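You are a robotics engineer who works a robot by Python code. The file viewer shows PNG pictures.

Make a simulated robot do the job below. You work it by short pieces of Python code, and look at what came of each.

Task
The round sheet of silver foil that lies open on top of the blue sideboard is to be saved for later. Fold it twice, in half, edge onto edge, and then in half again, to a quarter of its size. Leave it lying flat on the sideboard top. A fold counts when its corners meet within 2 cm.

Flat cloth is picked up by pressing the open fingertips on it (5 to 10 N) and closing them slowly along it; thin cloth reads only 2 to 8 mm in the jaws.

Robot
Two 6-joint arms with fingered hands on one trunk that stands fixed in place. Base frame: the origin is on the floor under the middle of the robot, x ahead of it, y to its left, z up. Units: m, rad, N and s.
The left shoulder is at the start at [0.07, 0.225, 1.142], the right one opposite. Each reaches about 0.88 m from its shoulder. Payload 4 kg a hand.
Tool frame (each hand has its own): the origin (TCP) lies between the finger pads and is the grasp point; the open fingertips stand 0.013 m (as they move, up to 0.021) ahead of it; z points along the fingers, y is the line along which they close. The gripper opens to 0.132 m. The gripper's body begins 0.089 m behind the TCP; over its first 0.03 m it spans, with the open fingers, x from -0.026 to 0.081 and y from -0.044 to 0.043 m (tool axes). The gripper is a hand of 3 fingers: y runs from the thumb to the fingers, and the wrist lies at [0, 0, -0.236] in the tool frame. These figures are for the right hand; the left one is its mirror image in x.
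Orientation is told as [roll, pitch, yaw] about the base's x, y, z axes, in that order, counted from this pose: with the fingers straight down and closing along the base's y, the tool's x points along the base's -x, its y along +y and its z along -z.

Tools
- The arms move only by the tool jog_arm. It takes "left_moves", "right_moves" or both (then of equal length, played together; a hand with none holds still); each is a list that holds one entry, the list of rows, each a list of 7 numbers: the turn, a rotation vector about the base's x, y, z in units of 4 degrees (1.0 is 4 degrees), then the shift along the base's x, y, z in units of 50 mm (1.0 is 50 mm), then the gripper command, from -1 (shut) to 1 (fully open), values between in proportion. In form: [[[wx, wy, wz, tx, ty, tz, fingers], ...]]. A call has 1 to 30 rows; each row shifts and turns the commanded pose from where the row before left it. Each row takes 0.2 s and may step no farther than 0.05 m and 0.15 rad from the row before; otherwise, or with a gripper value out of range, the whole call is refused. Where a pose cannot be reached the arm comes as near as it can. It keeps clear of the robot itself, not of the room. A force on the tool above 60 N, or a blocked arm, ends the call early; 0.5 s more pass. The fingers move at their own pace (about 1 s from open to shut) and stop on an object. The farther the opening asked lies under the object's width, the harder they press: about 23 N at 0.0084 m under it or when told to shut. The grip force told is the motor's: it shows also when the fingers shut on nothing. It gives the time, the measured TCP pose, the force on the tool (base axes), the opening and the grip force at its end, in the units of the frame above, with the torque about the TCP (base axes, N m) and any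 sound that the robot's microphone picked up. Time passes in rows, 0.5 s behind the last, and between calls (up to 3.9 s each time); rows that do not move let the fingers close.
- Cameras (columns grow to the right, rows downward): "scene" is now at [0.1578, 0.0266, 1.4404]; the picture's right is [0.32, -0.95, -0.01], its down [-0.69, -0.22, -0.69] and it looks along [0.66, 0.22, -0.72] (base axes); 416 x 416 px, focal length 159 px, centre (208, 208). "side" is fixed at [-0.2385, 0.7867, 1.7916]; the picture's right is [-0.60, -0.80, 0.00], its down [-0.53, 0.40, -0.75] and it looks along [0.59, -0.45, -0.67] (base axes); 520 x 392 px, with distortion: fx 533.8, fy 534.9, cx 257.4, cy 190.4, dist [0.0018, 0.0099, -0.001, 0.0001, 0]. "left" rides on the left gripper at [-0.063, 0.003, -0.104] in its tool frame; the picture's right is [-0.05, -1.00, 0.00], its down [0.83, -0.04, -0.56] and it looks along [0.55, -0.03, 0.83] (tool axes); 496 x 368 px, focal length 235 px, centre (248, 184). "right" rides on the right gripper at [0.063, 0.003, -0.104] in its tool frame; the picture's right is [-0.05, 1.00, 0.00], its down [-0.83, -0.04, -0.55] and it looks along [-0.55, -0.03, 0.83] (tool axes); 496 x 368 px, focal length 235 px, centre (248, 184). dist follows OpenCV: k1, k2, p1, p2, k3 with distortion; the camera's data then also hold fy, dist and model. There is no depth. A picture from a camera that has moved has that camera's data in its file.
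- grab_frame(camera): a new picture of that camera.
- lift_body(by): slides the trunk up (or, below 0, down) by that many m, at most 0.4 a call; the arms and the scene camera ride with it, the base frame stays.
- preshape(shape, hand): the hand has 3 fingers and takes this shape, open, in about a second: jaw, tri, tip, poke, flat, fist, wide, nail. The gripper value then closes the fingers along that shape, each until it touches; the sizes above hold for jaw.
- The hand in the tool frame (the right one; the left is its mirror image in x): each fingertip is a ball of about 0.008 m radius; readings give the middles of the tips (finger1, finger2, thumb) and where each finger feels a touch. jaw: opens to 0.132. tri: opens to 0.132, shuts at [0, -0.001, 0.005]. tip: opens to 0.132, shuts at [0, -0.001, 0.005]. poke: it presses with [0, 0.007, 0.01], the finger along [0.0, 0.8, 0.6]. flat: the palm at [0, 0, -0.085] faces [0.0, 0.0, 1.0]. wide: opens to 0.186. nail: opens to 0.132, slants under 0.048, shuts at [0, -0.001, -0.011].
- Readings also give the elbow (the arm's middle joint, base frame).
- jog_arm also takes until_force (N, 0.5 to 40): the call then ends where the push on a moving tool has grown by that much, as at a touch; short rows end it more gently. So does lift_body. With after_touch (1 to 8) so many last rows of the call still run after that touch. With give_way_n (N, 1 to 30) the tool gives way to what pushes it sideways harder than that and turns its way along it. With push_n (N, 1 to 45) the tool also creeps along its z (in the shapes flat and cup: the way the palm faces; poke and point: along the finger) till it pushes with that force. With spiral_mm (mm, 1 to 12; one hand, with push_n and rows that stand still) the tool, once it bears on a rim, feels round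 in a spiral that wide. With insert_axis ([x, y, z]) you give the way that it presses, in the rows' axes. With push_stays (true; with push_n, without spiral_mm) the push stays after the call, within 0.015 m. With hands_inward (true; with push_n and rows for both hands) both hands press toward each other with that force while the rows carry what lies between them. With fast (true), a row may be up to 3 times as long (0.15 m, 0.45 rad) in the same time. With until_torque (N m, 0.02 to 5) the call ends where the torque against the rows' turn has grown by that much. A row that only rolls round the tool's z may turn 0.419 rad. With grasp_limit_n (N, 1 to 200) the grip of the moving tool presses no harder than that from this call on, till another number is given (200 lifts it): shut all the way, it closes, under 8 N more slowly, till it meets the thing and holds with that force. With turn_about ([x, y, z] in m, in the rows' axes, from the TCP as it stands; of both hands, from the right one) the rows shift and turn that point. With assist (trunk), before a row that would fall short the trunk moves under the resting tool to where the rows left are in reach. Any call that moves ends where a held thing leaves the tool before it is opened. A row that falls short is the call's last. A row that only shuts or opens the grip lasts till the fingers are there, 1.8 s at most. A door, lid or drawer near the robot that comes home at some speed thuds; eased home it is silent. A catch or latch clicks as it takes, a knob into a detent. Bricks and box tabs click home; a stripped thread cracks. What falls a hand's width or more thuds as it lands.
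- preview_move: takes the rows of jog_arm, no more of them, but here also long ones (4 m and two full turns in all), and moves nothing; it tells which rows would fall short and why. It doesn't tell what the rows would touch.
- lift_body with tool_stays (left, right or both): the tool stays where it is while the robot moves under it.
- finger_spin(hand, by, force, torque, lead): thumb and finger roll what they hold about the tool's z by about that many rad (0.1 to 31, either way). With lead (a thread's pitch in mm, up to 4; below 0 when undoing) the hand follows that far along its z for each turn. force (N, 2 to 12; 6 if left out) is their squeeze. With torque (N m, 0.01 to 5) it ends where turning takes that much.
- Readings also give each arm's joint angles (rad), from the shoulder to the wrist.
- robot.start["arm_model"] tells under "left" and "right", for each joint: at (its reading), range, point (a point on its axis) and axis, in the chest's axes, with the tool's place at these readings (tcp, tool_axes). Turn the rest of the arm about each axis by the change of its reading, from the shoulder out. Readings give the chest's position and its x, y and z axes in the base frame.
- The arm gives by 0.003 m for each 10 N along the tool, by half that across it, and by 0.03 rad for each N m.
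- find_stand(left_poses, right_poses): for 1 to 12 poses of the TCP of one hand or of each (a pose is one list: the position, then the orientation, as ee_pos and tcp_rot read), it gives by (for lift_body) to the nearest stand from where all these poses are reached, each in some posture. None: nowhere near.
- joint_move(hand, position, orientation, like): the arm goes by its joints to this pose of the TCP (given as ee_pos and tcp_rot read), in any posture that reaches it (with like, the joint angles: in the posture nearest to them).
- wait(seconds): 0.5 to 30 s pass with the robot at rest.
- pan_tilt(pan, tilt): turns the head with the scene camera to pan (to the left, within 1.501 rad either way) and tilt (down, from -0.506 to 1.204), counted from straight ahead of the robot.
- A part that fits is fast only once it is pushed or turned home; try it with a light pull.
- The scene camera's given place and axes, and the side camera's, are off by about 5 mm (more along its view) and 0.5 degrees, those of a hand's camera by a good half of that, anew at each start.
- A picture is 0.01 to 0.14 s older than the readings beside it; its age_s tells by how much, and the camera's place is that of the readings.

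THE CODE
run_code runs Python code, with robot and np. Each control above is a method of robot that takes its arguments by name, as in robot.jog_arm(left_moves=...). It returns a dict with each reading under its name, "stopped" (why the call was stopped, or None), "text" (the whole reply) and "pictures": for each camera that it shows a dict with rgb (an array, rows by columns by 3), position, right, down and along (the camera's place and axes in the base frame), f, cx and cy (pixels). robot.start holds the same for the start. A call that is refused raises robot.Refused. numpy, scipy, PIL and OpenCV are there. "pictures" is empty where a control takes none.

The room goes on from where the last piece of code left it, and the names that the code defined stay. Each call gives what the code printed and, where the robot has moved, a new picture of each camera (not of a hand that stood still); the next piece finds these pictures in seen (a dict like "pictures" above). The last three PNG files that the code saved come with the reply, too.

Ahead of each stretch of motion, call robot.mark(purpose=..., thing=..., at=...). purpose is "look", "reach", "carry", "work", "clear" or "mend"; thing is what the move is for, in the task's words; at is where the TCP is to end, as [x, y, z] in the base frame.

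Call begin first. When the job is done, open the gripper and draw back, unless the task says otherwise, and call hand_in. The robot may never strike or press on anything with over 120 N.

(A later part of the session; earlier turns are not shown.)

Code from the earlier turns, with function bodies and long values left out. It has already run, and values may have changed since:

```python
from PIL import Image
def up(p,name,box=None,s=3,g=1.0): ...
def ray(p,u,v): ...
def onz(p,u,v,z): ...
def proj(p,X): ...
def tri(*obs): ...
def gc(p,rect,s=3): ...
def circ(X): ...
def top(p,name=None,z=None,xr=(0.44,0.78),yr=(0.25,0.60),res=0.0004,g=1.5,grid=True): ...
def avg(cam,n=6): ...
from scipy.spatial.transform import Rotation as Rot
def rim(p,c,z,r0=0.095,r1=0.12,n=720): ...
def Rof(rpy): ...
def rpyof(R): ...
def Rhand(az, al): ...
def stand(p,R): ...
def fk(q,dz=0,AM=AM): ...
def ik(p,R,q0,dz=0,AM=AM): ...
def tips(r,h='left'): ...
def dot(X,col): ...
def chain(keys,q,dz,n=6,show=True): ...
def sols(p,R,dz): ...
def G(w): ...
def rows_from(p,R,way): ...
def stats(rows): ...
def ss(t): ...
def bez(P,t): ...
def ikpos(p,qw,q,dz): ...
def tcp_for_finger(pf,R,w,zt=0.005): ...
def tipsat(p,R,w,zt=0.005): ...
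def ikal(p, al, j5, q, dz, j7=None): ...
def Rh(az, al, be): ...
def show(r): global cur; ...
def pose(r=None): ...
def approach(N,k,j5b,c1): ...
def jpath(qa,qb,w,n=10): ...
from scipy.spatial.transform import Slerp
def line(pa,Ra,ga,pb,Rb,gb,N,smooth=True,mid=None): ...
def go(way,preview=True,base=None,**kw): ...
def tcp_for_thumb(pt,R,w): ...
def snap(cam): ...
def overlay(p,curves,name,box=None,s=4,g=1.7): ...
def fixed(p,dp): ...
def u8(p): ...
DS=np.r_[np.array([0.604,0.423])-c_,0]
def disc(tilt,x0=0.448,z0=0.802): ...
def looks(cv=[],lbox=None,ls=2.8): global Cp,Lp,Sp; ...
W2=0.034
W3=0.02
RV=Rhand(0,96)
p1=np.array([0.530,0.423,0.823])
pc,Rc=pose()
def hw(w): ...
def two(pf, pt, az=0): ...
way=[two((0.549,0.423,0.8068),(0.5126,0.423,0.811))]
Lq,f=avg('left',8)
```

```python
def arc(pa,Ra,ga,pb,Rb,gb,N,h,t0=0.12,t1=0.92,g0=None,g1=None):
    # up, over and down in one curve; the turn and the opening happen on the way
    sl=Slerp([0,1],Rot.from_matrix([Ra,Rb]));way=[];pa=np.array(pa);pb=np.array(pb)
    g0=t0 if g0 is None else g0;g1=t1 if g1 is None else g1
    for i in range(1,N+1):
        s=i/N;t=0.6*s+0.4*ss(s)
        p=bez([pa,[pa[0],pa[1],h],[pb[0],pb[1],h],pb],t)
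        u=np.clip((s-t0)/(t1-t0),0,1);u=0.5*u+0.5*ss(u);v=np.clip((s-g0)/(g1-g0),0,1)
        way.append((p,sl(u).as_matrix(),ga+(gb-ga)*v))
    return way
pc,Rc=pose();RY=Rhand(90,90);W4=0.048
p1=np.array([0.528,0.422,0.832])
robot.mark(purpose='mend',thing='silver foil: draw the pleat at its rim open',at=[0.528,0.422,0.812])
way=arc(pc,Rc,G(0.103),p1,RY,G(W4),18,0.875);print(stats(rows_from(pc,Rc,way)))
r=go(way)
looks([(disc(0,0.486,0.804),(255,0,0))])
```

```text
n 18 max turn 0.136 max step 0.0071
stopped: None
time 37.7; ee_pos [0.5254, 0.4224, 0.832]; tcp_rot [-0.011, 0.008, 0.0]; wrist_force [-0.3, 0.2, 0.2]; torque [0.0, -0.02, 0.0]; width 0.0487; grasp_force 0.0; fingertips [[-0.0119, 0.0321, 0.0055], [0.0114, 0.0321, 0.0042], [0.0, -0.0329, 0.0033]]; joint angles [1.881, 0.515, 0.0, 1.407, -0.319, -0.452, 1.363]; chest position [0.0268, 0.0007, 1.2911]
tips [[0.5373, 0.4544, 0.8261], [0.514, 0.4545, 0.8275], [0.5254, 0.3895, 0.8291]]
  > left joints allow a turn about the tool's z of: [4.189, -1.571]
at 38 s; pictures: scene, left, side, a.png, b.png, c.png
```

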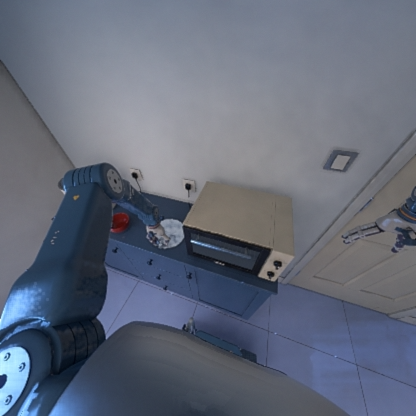

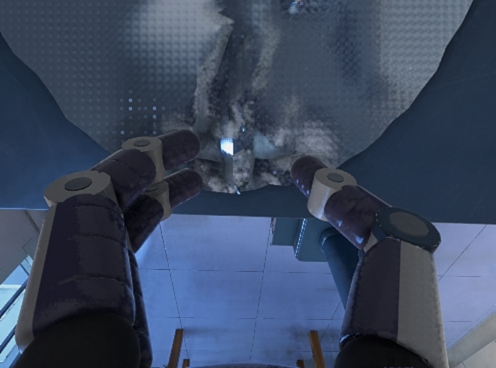

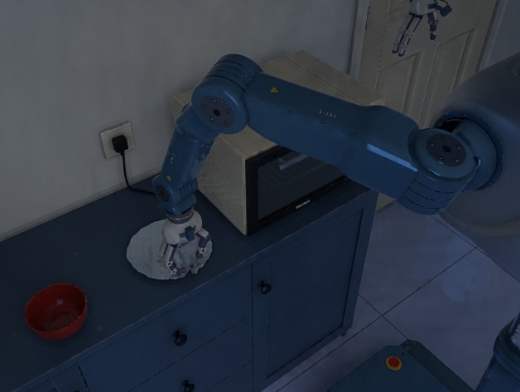

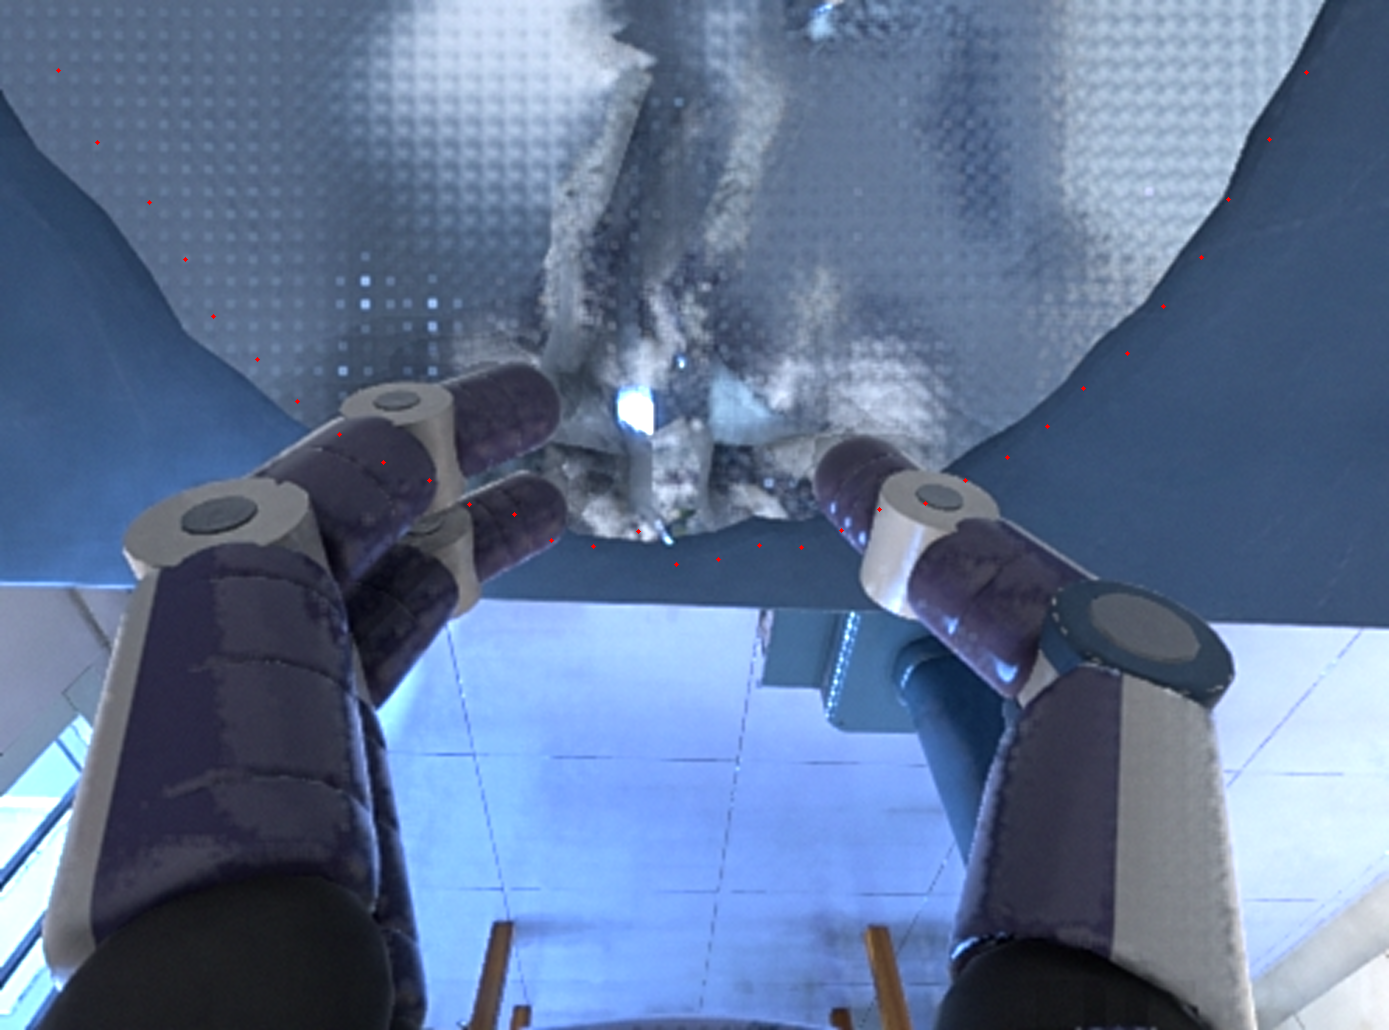

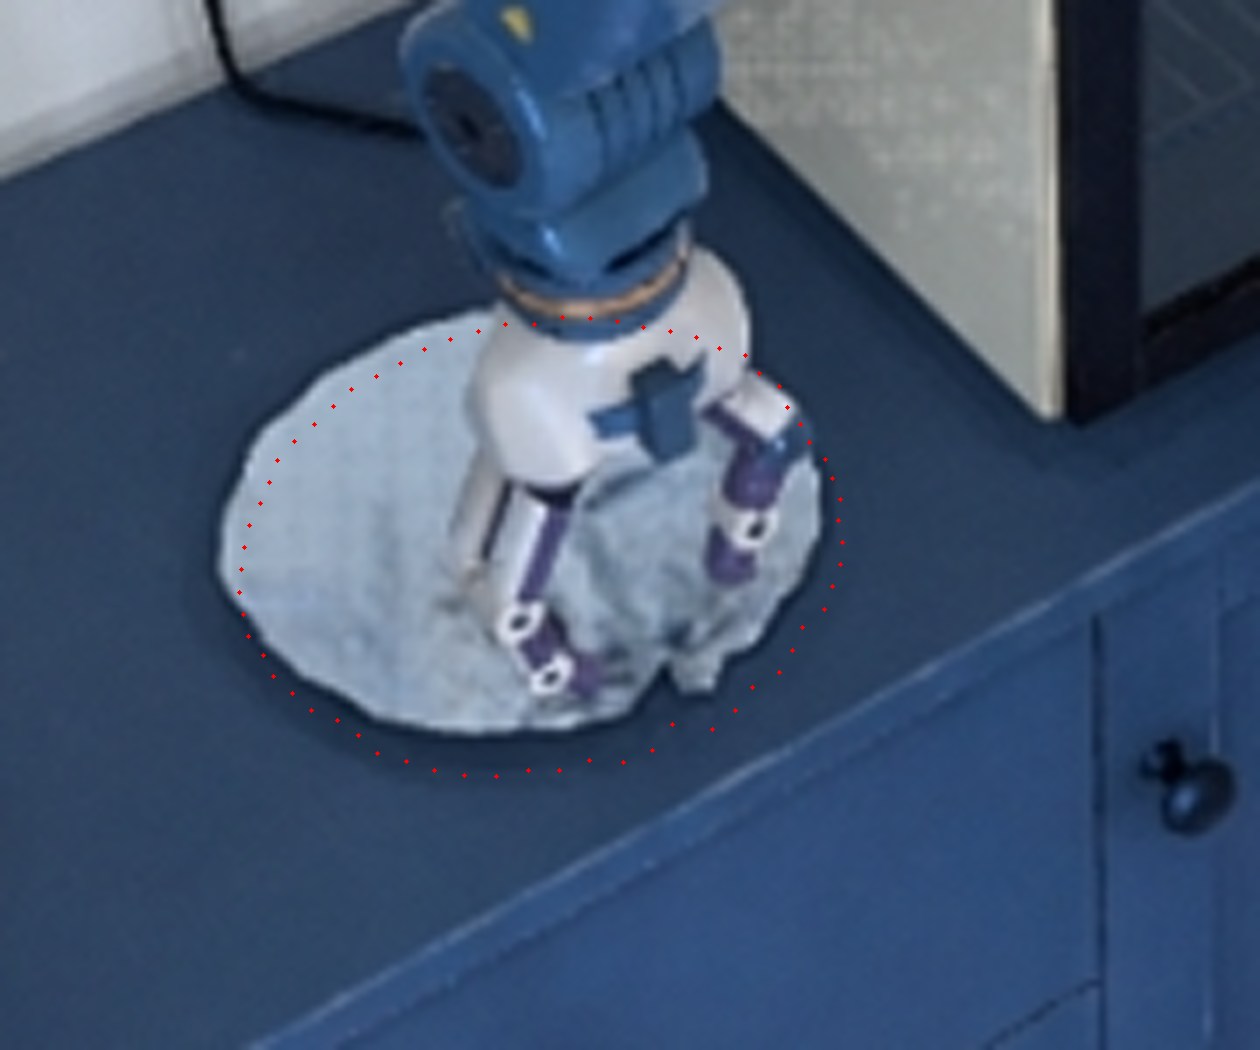

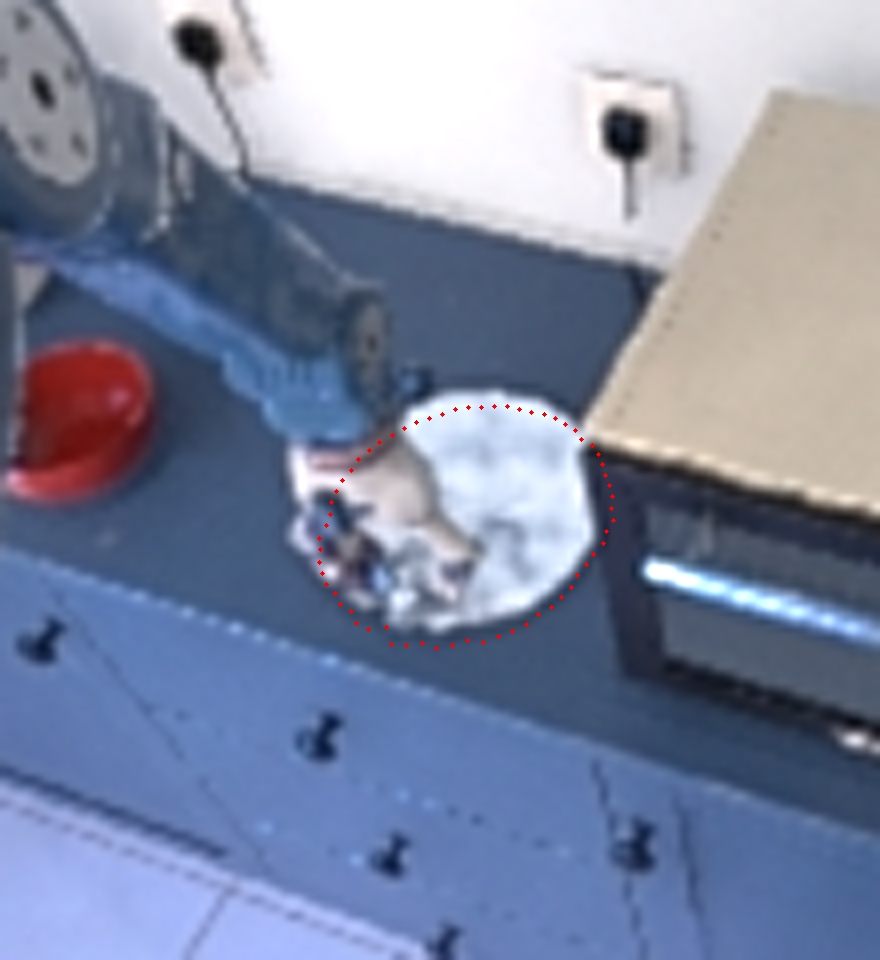

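```python
pc,Rc=pose()
p1=np.array([0.531,0.423,0.8112])
way=line(pc,Rc,G(W4),p1,RY,G(W4),6)+line(p1,RY,G(W4),p1,RY,G(0.078),7,smooth=False)
r=go(way)
looks([(disc(0,0.492,0.804),(255,0,0))])
```

```text
stopped: None
time 41.2; ee_pos [0.5331, 0.4212, 0.813]; tcp_rot [0.007, -0.001, 0.001]; wrist_force [0.7, 1.5, 6.9]; torque [0.12, 0.0, 0.01]; width 0.0791; grasp_force 15.3; fingertips [[-0.0119, 0.0456, 0.0048], [0.0124, 0.0449, 0.0055], [0.0007, -0.0443, 0.004]]; joint angles [1.817, 0.483, 0.0, 1.347, -0.26, -0.433, 1.339]; chest position [0.0231, -0.0001, 1.2918]
tips [[0.545, 0.4668, 0.8085], [0.5207, 0.4661, 0.8078], [0.5324, 0.3769, 0.8087]]
  > left_mean force: [-0.18, -1.01, 7.4]
  > left_touch: [-, -, [0.0009, -0.0473, 0.0138]]
  > left joints allow a turn about the tool's z of: [4.189, -1.745]
at 42 s; pictures: scene, left, side, a.png, b.png, c.png
```

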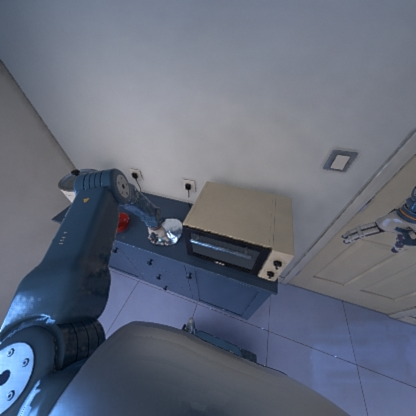

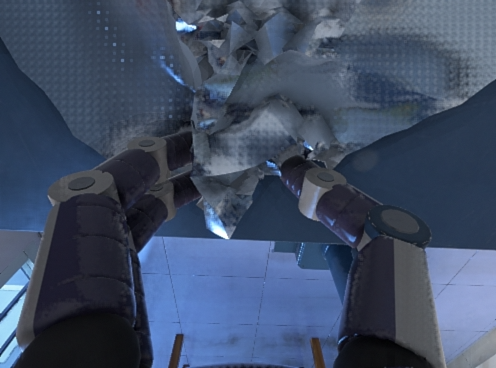

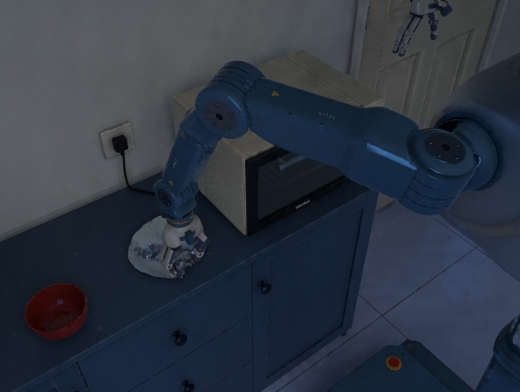

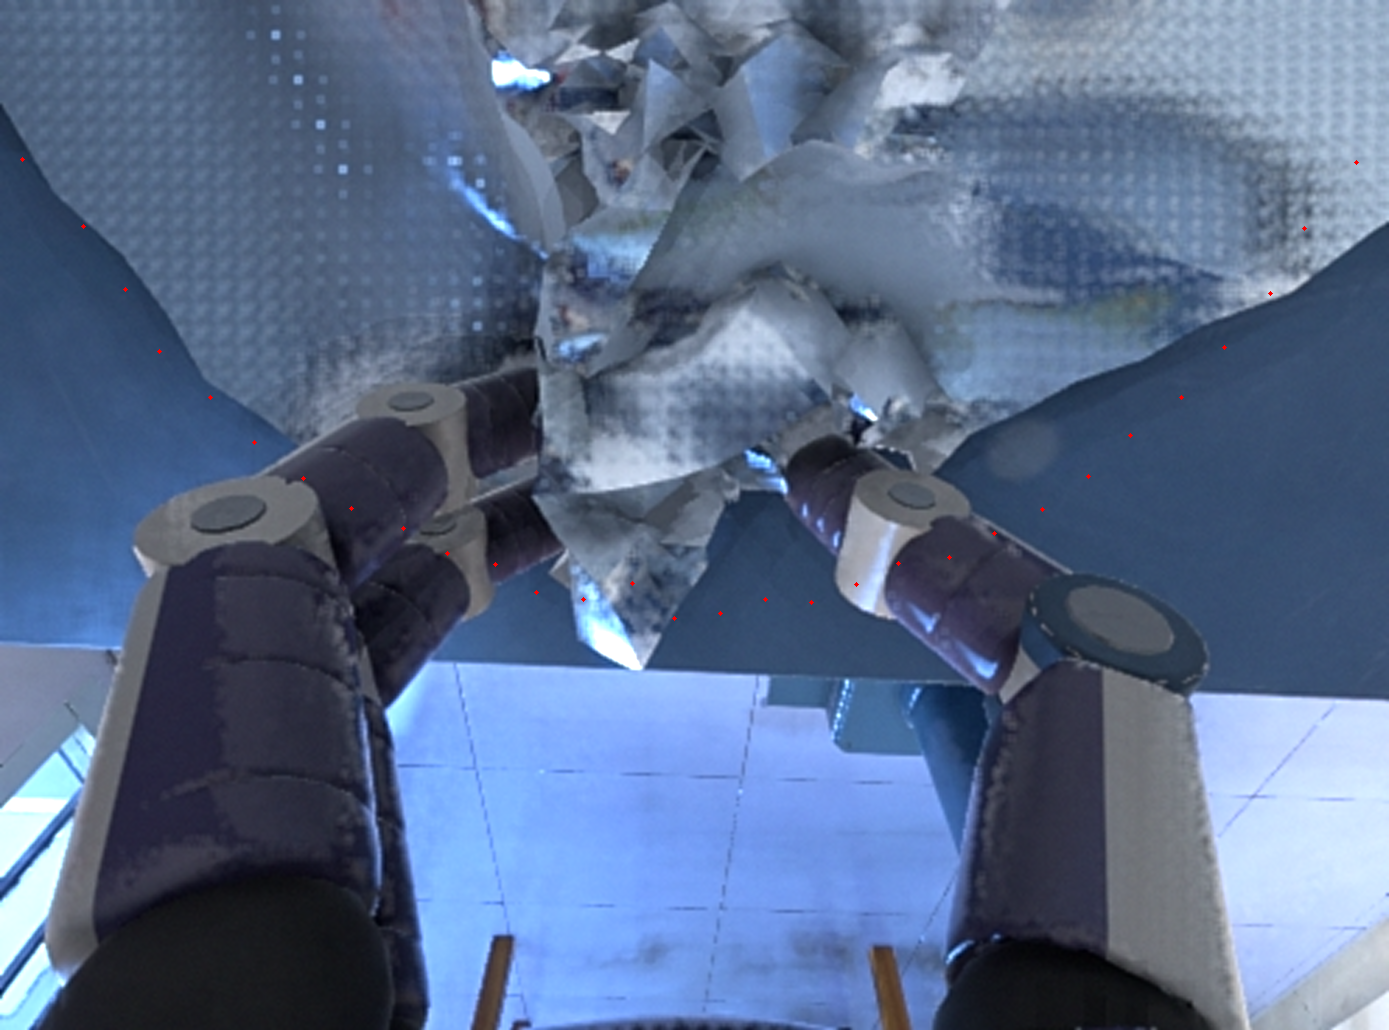

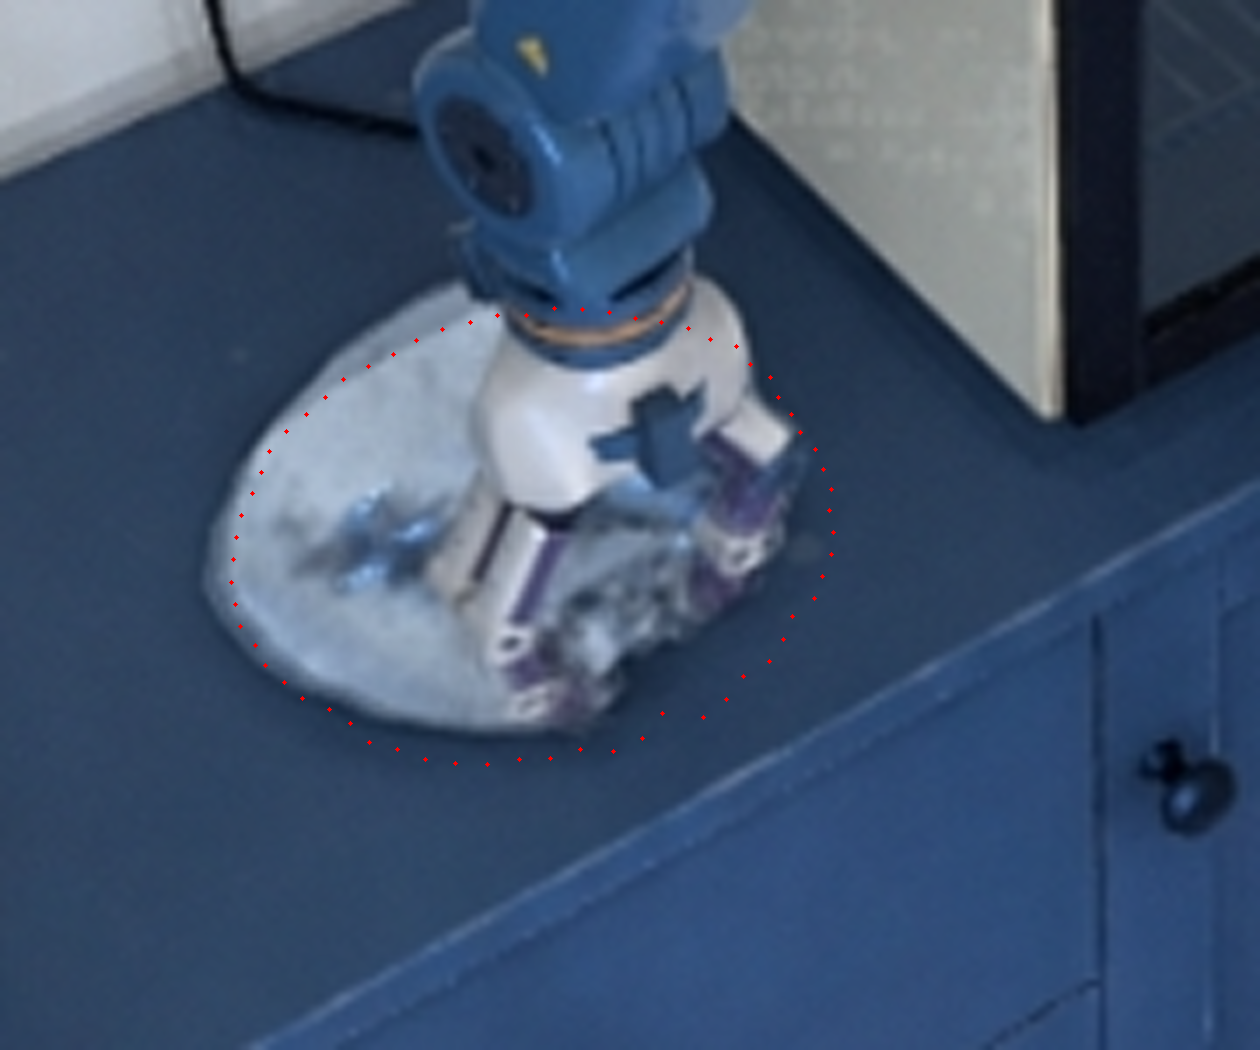

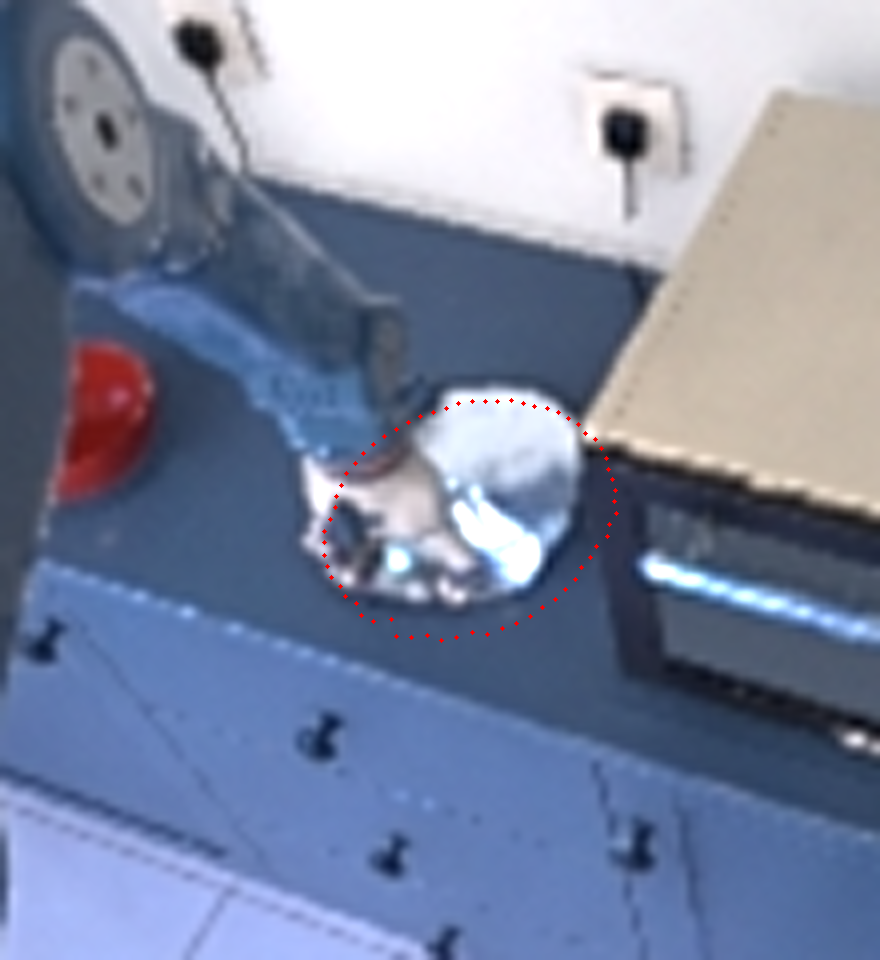

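```python
pc,Rc=pose()
robot.mark(purpose='mend',thing='silver foil: let go of it',at=[0.55,0.423,0.90])
way=[(pc+[0,0,0.012],RY,G(0.078)),(pc+[0,0,0.035],RY,G(0.09)),(pc+[0.005,0,0.06],RY,G(0.11)),(pc+[0.015,0,0.08],RY,G(0.125)),(pc+[0.025,0,0.09],RY,1)]
r=go(way,preview=False)
looks([(disc(0,0.492,0.804),(255,0,0))])
```

```text
stopped: None
time 43.6; ee_pos [0.5592, 0.4206, 0.9019]; tcp_rot [-0.003, 0.0, 0.0]; wrist_force [0.4, 0.0, -0.4]; torque [0.0, 0.01, 0.02]; width 0.1207; grasp_force 0.0; fingertips [[-0.0126, 0.0698, 0.0057], [0.0127, 0.0695, 0.0059], [0.0003, -0.0715, 0.0054]]; joint angles [2.039, 0.511, 0.0, 1.408, -0.382, -0.593, 1.424]; chest position [0.024, -0.0006, 1.292]
tips [[0.5718, 0.4904, 0.896], [0.5465, 0.4901, 0.8958], [0.5589, 0.3491, 0.8967]]
  > left joints allow a turn about the tool's z of: [4.363, -1.571]
at 44 s; pictures: scene, left, side, a.png, b.png, c.png
```

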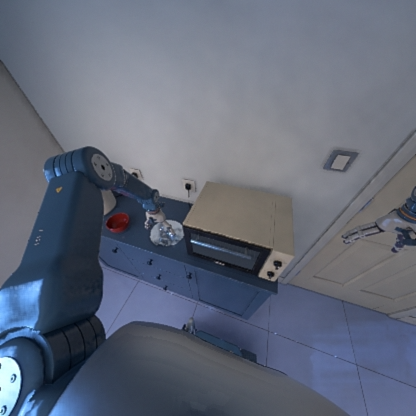

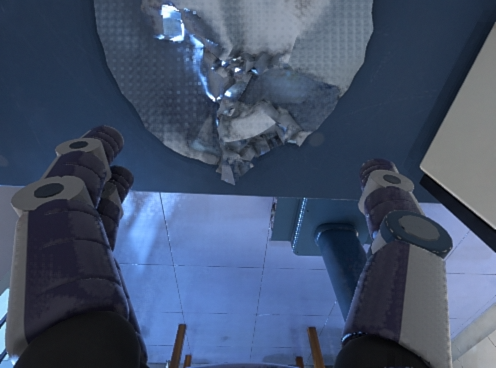

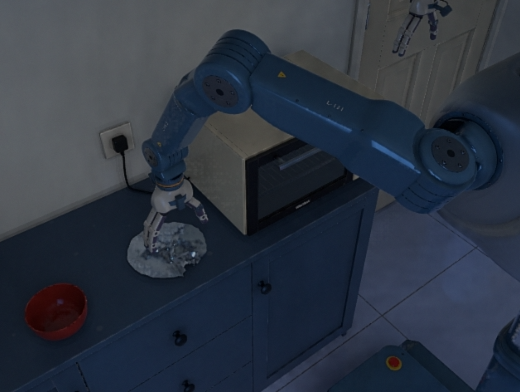

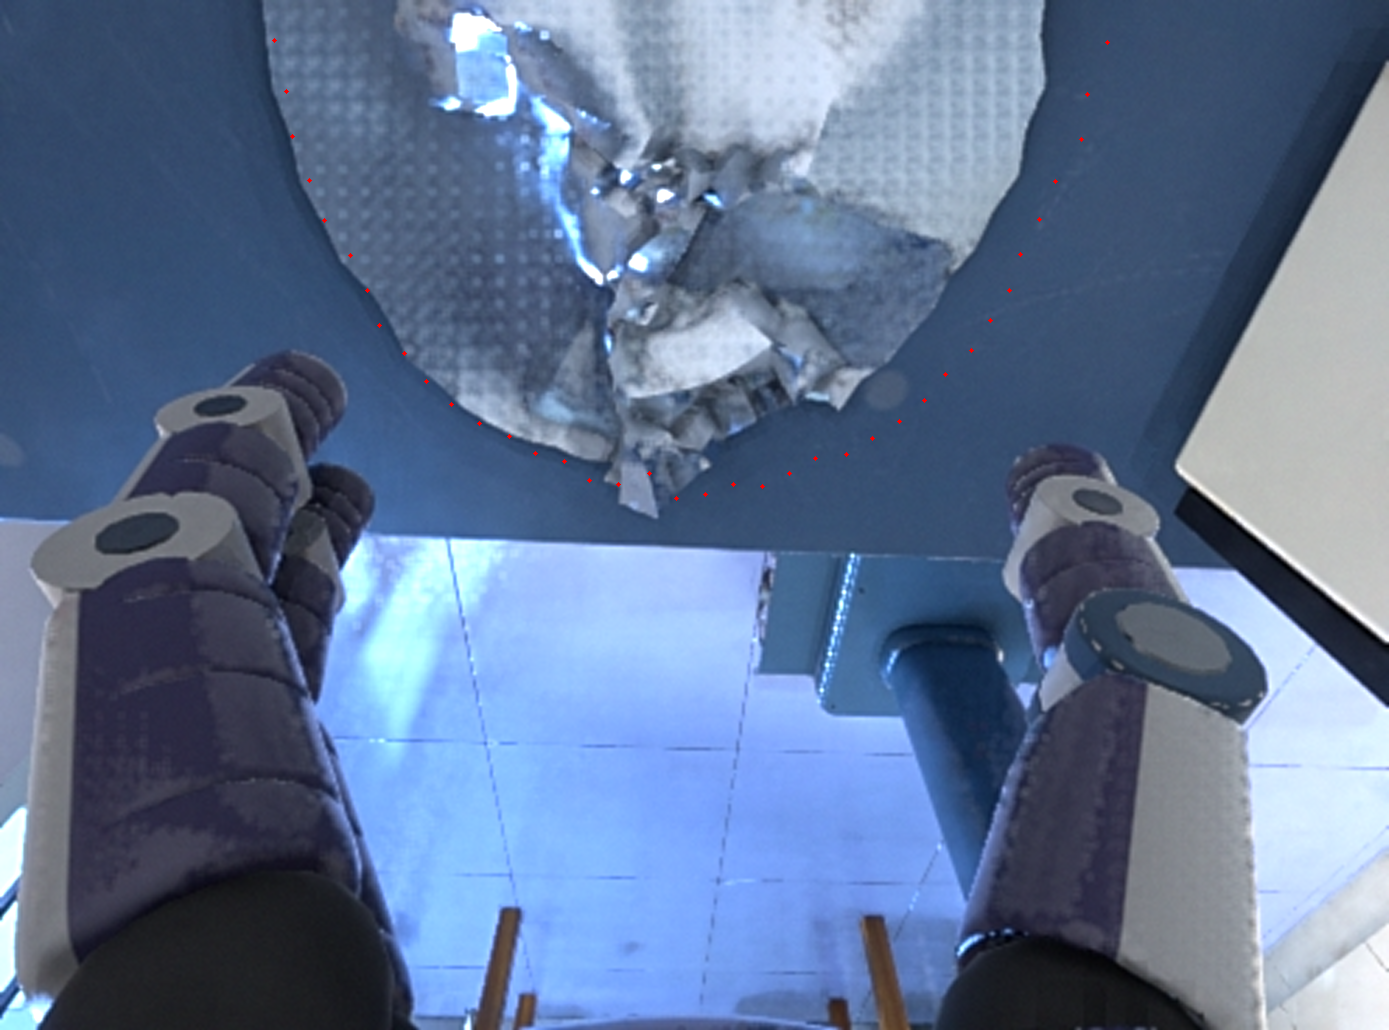

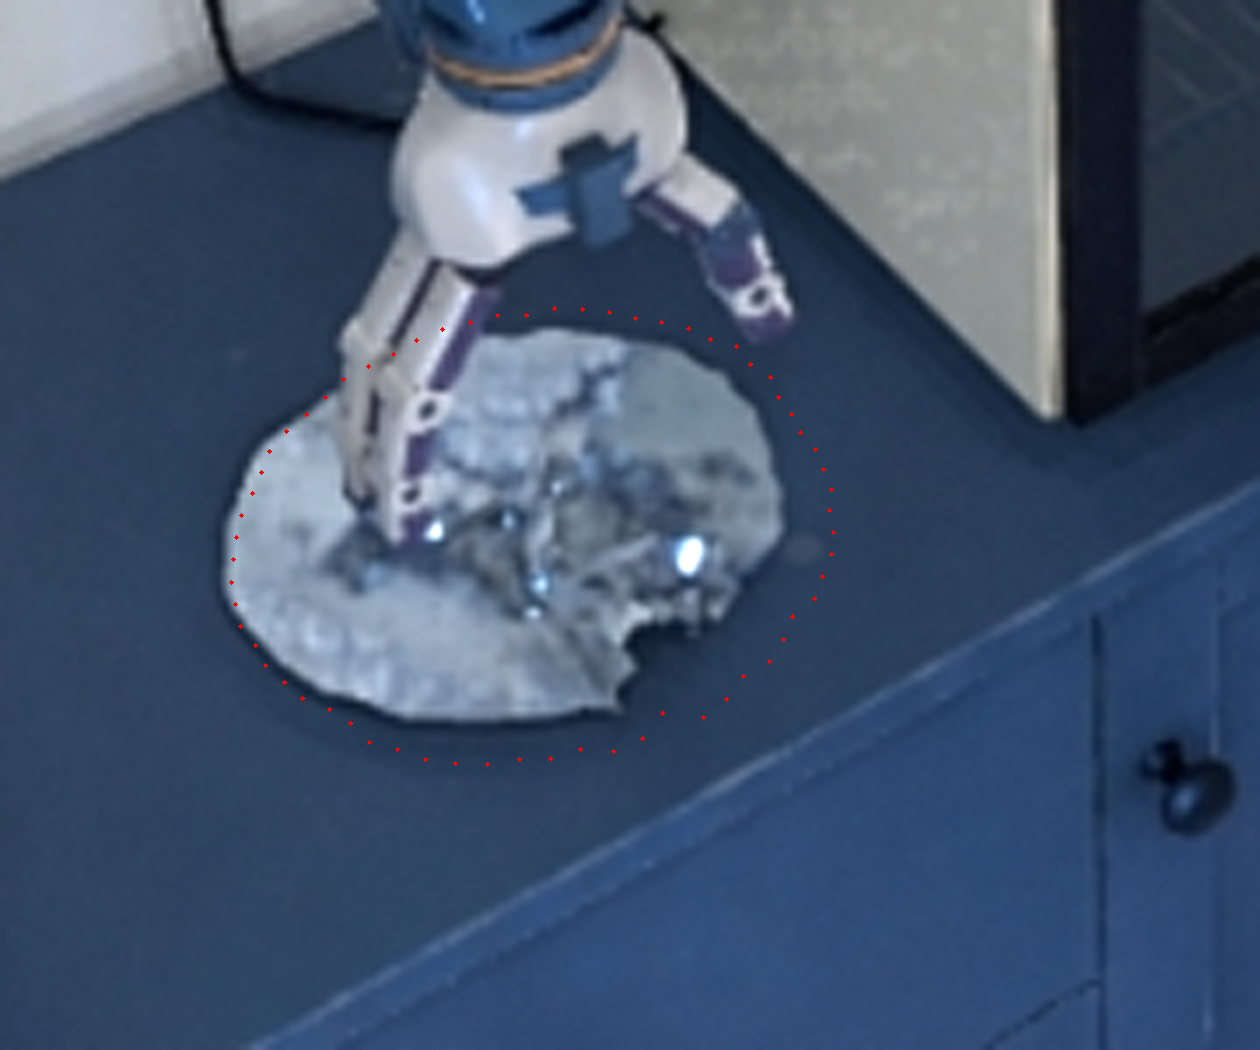

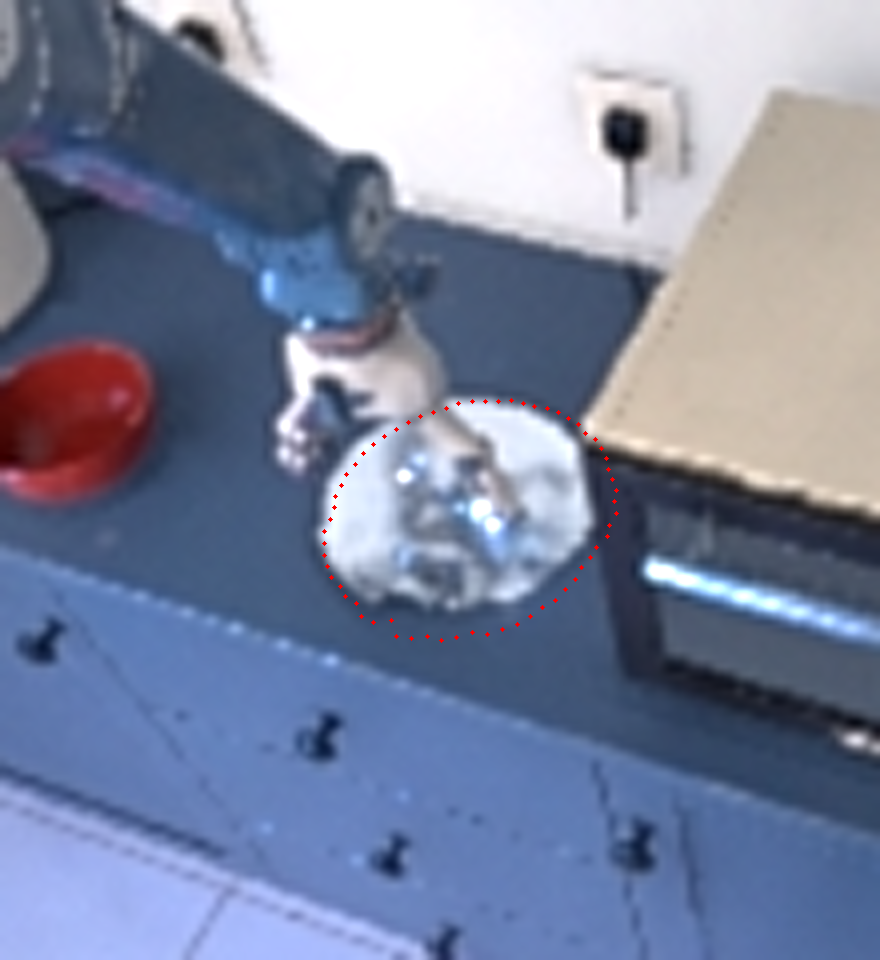

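```python
A=[snap('left') for i in range(6)]
print([round(float(np.abs(np.asarray(A[i]['rgb'],float)-A[0]['rgb'])[:190,90:380].mean()),2) for i in range(6)])
Lq,f=avg('left',5);Sq,f=avg('side',8);Sq=fixed(Sq,DS);Lq2=Lq
up(Lq,'a.png',box=(80,0,390,200),s=4.5,g=1.8)
a=top(Lq,z=0.806,xr=(0.46,0.73),yr=(0.29,0.57),res=0.0004,g=1.8);b=top(Sq,z=0.806,xr=(0.46,0.73),yr=(0.29,0.57),res=0.0004,g=2.2)
Image.fromarray(np.hstack([a,b])).save('b.png')
```

```text
[0.0, 10.59, 6.6, 4.21, 9.23, 1.02]
at 44 s; pictures: a.png, b.png
```

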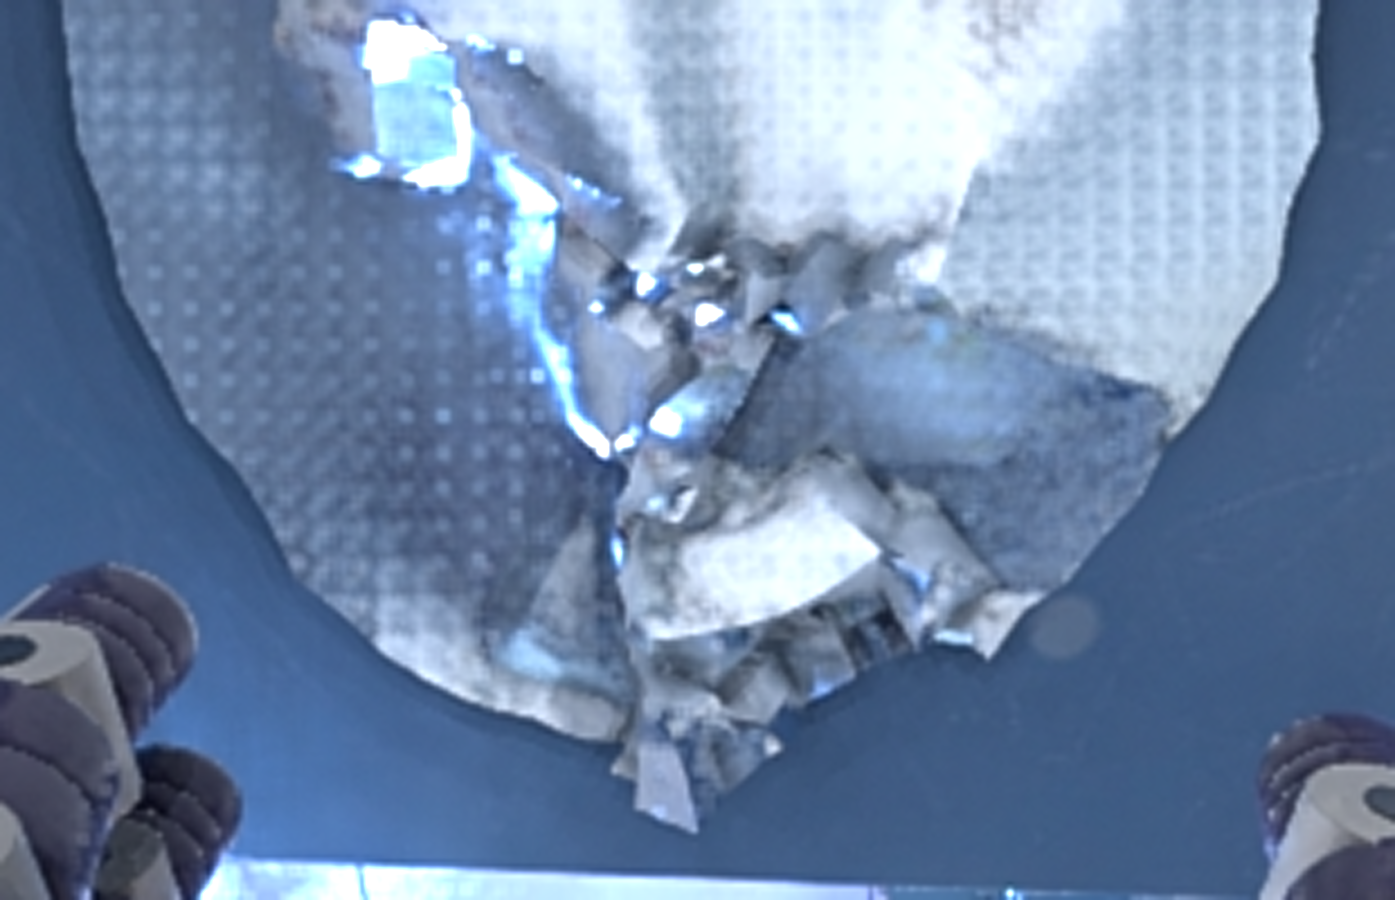

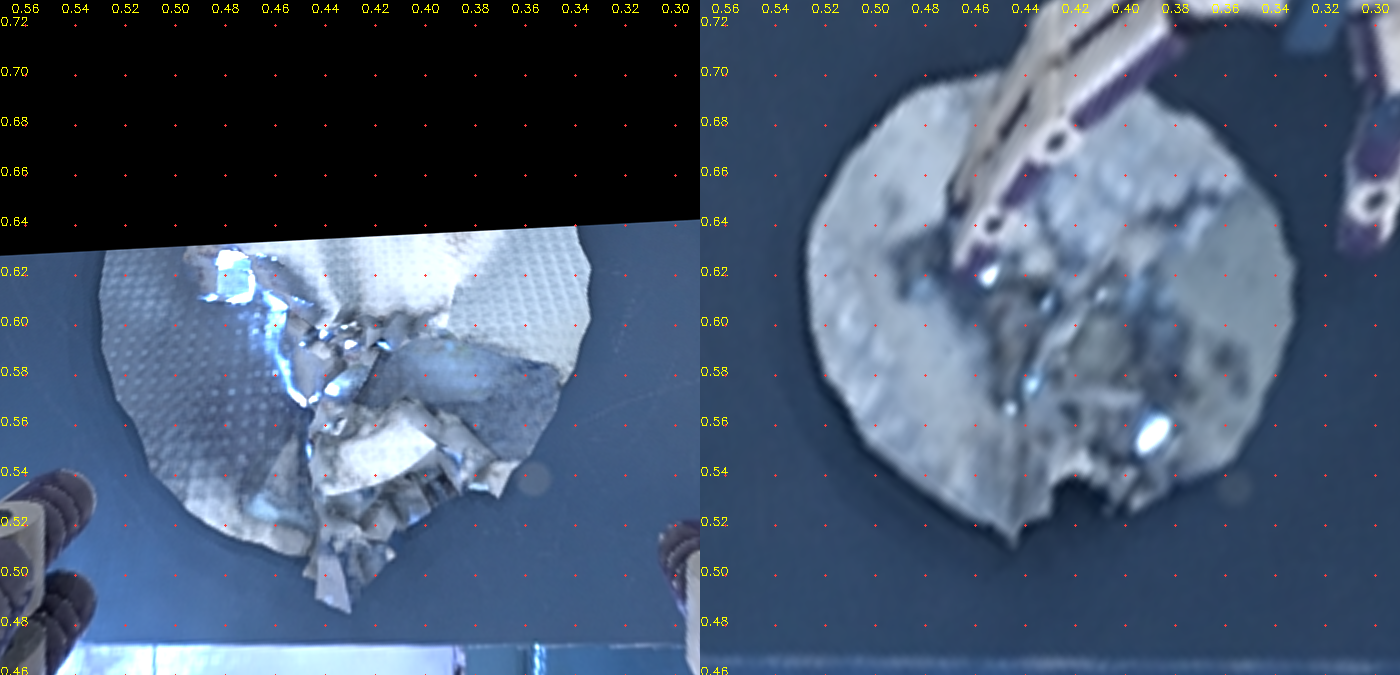

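```python
pc,Rc=pose()
p1=np.array([0.615,0.432,0.90])
robot.mark(purpose='reach',thing='left and right edges of the silver foil',at=[0.607,0.432,0.80])
r=go(line(pc,Rc,1,p1,RY,1,6))
r=robot.preshape(shape='wide',hand='left');show(r)
Lq,f=avg('left',5);Sq,f=avg('side',6);Sq=fixed(Sq,DS);Lq3=Lq
up(Lq,'a.png',s=2.8,g=1.6)
a=top(Lq,z=0.806,xr=(0.46,0.73),yr=(0.29,0.57),res=0.0004,g=1.8);b=top(Sq,z=0.806,xr=(0.46,0.73),yr=(0.29,0.57),res=0.0004,g=2.2)
Image.fromarray(np.hstack([a,b])).save('b.png')
up(Sq,'c.png',box=(95,155,275,305),s=7,g=2.1)
```

```text
stopped: None
time 45.2; ee_pos [0.6143, 0.4322, 0.8987]; tcp_rot [-0.003, 0.002, -0.002]; wrist_force [0.8, 0.0, 0.2]; torque [0.02, 0.02, 0.0]; width 0.1316; grasp_force 0.1; fingertips [[-0.0114, 0.0739, 0.0052], [0.0123, 0.074, 0.0048], [0.0001, -0.0749, 0.0037]]; joint angles [1.874, 0.429, 0.0, 1.075, -0.166, -0.766, 1.276]; chest position [0.0242, -0.0004, 1.292]
tips [[0.6258, 0.5061, 0.8933], [0.6021, 0.5062, 0.8937], [0.614, 0.3573, 0.8952]]
  > left joints allow a turn about the tool's z of: [4.189, -1.745]
stopped: None
time 46.1; ee_pos [0.6143, 0.4323, 0.8985]; tcp_rot [-0.003, 0.0, -0.002]; wrist_force [-0.2, 0.1, -0.4]; torque [0.0, -0.03, -0.01]; width 0.1856; grasp_force 0.1; fingertips [[-0.0118, 0.1024, -0.012], [0.0117, 0.1025, -0.0121], [-0.0002, -0.1018, -0.0163]]; joint angles [1.874, 0.431, 0.0, 1.073, -0.166, -0.766, 1.276]; chest position [0.0239, -0.0004, 1.292]
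tips [[0.6263, 0.5347, 0.9102], [0.6028, 0.5349, 0.9103], [0.6143, 0.3305, 0.9151]]
at 46 s; pictures: scene, left, side, a.png, b.png, c.png
```

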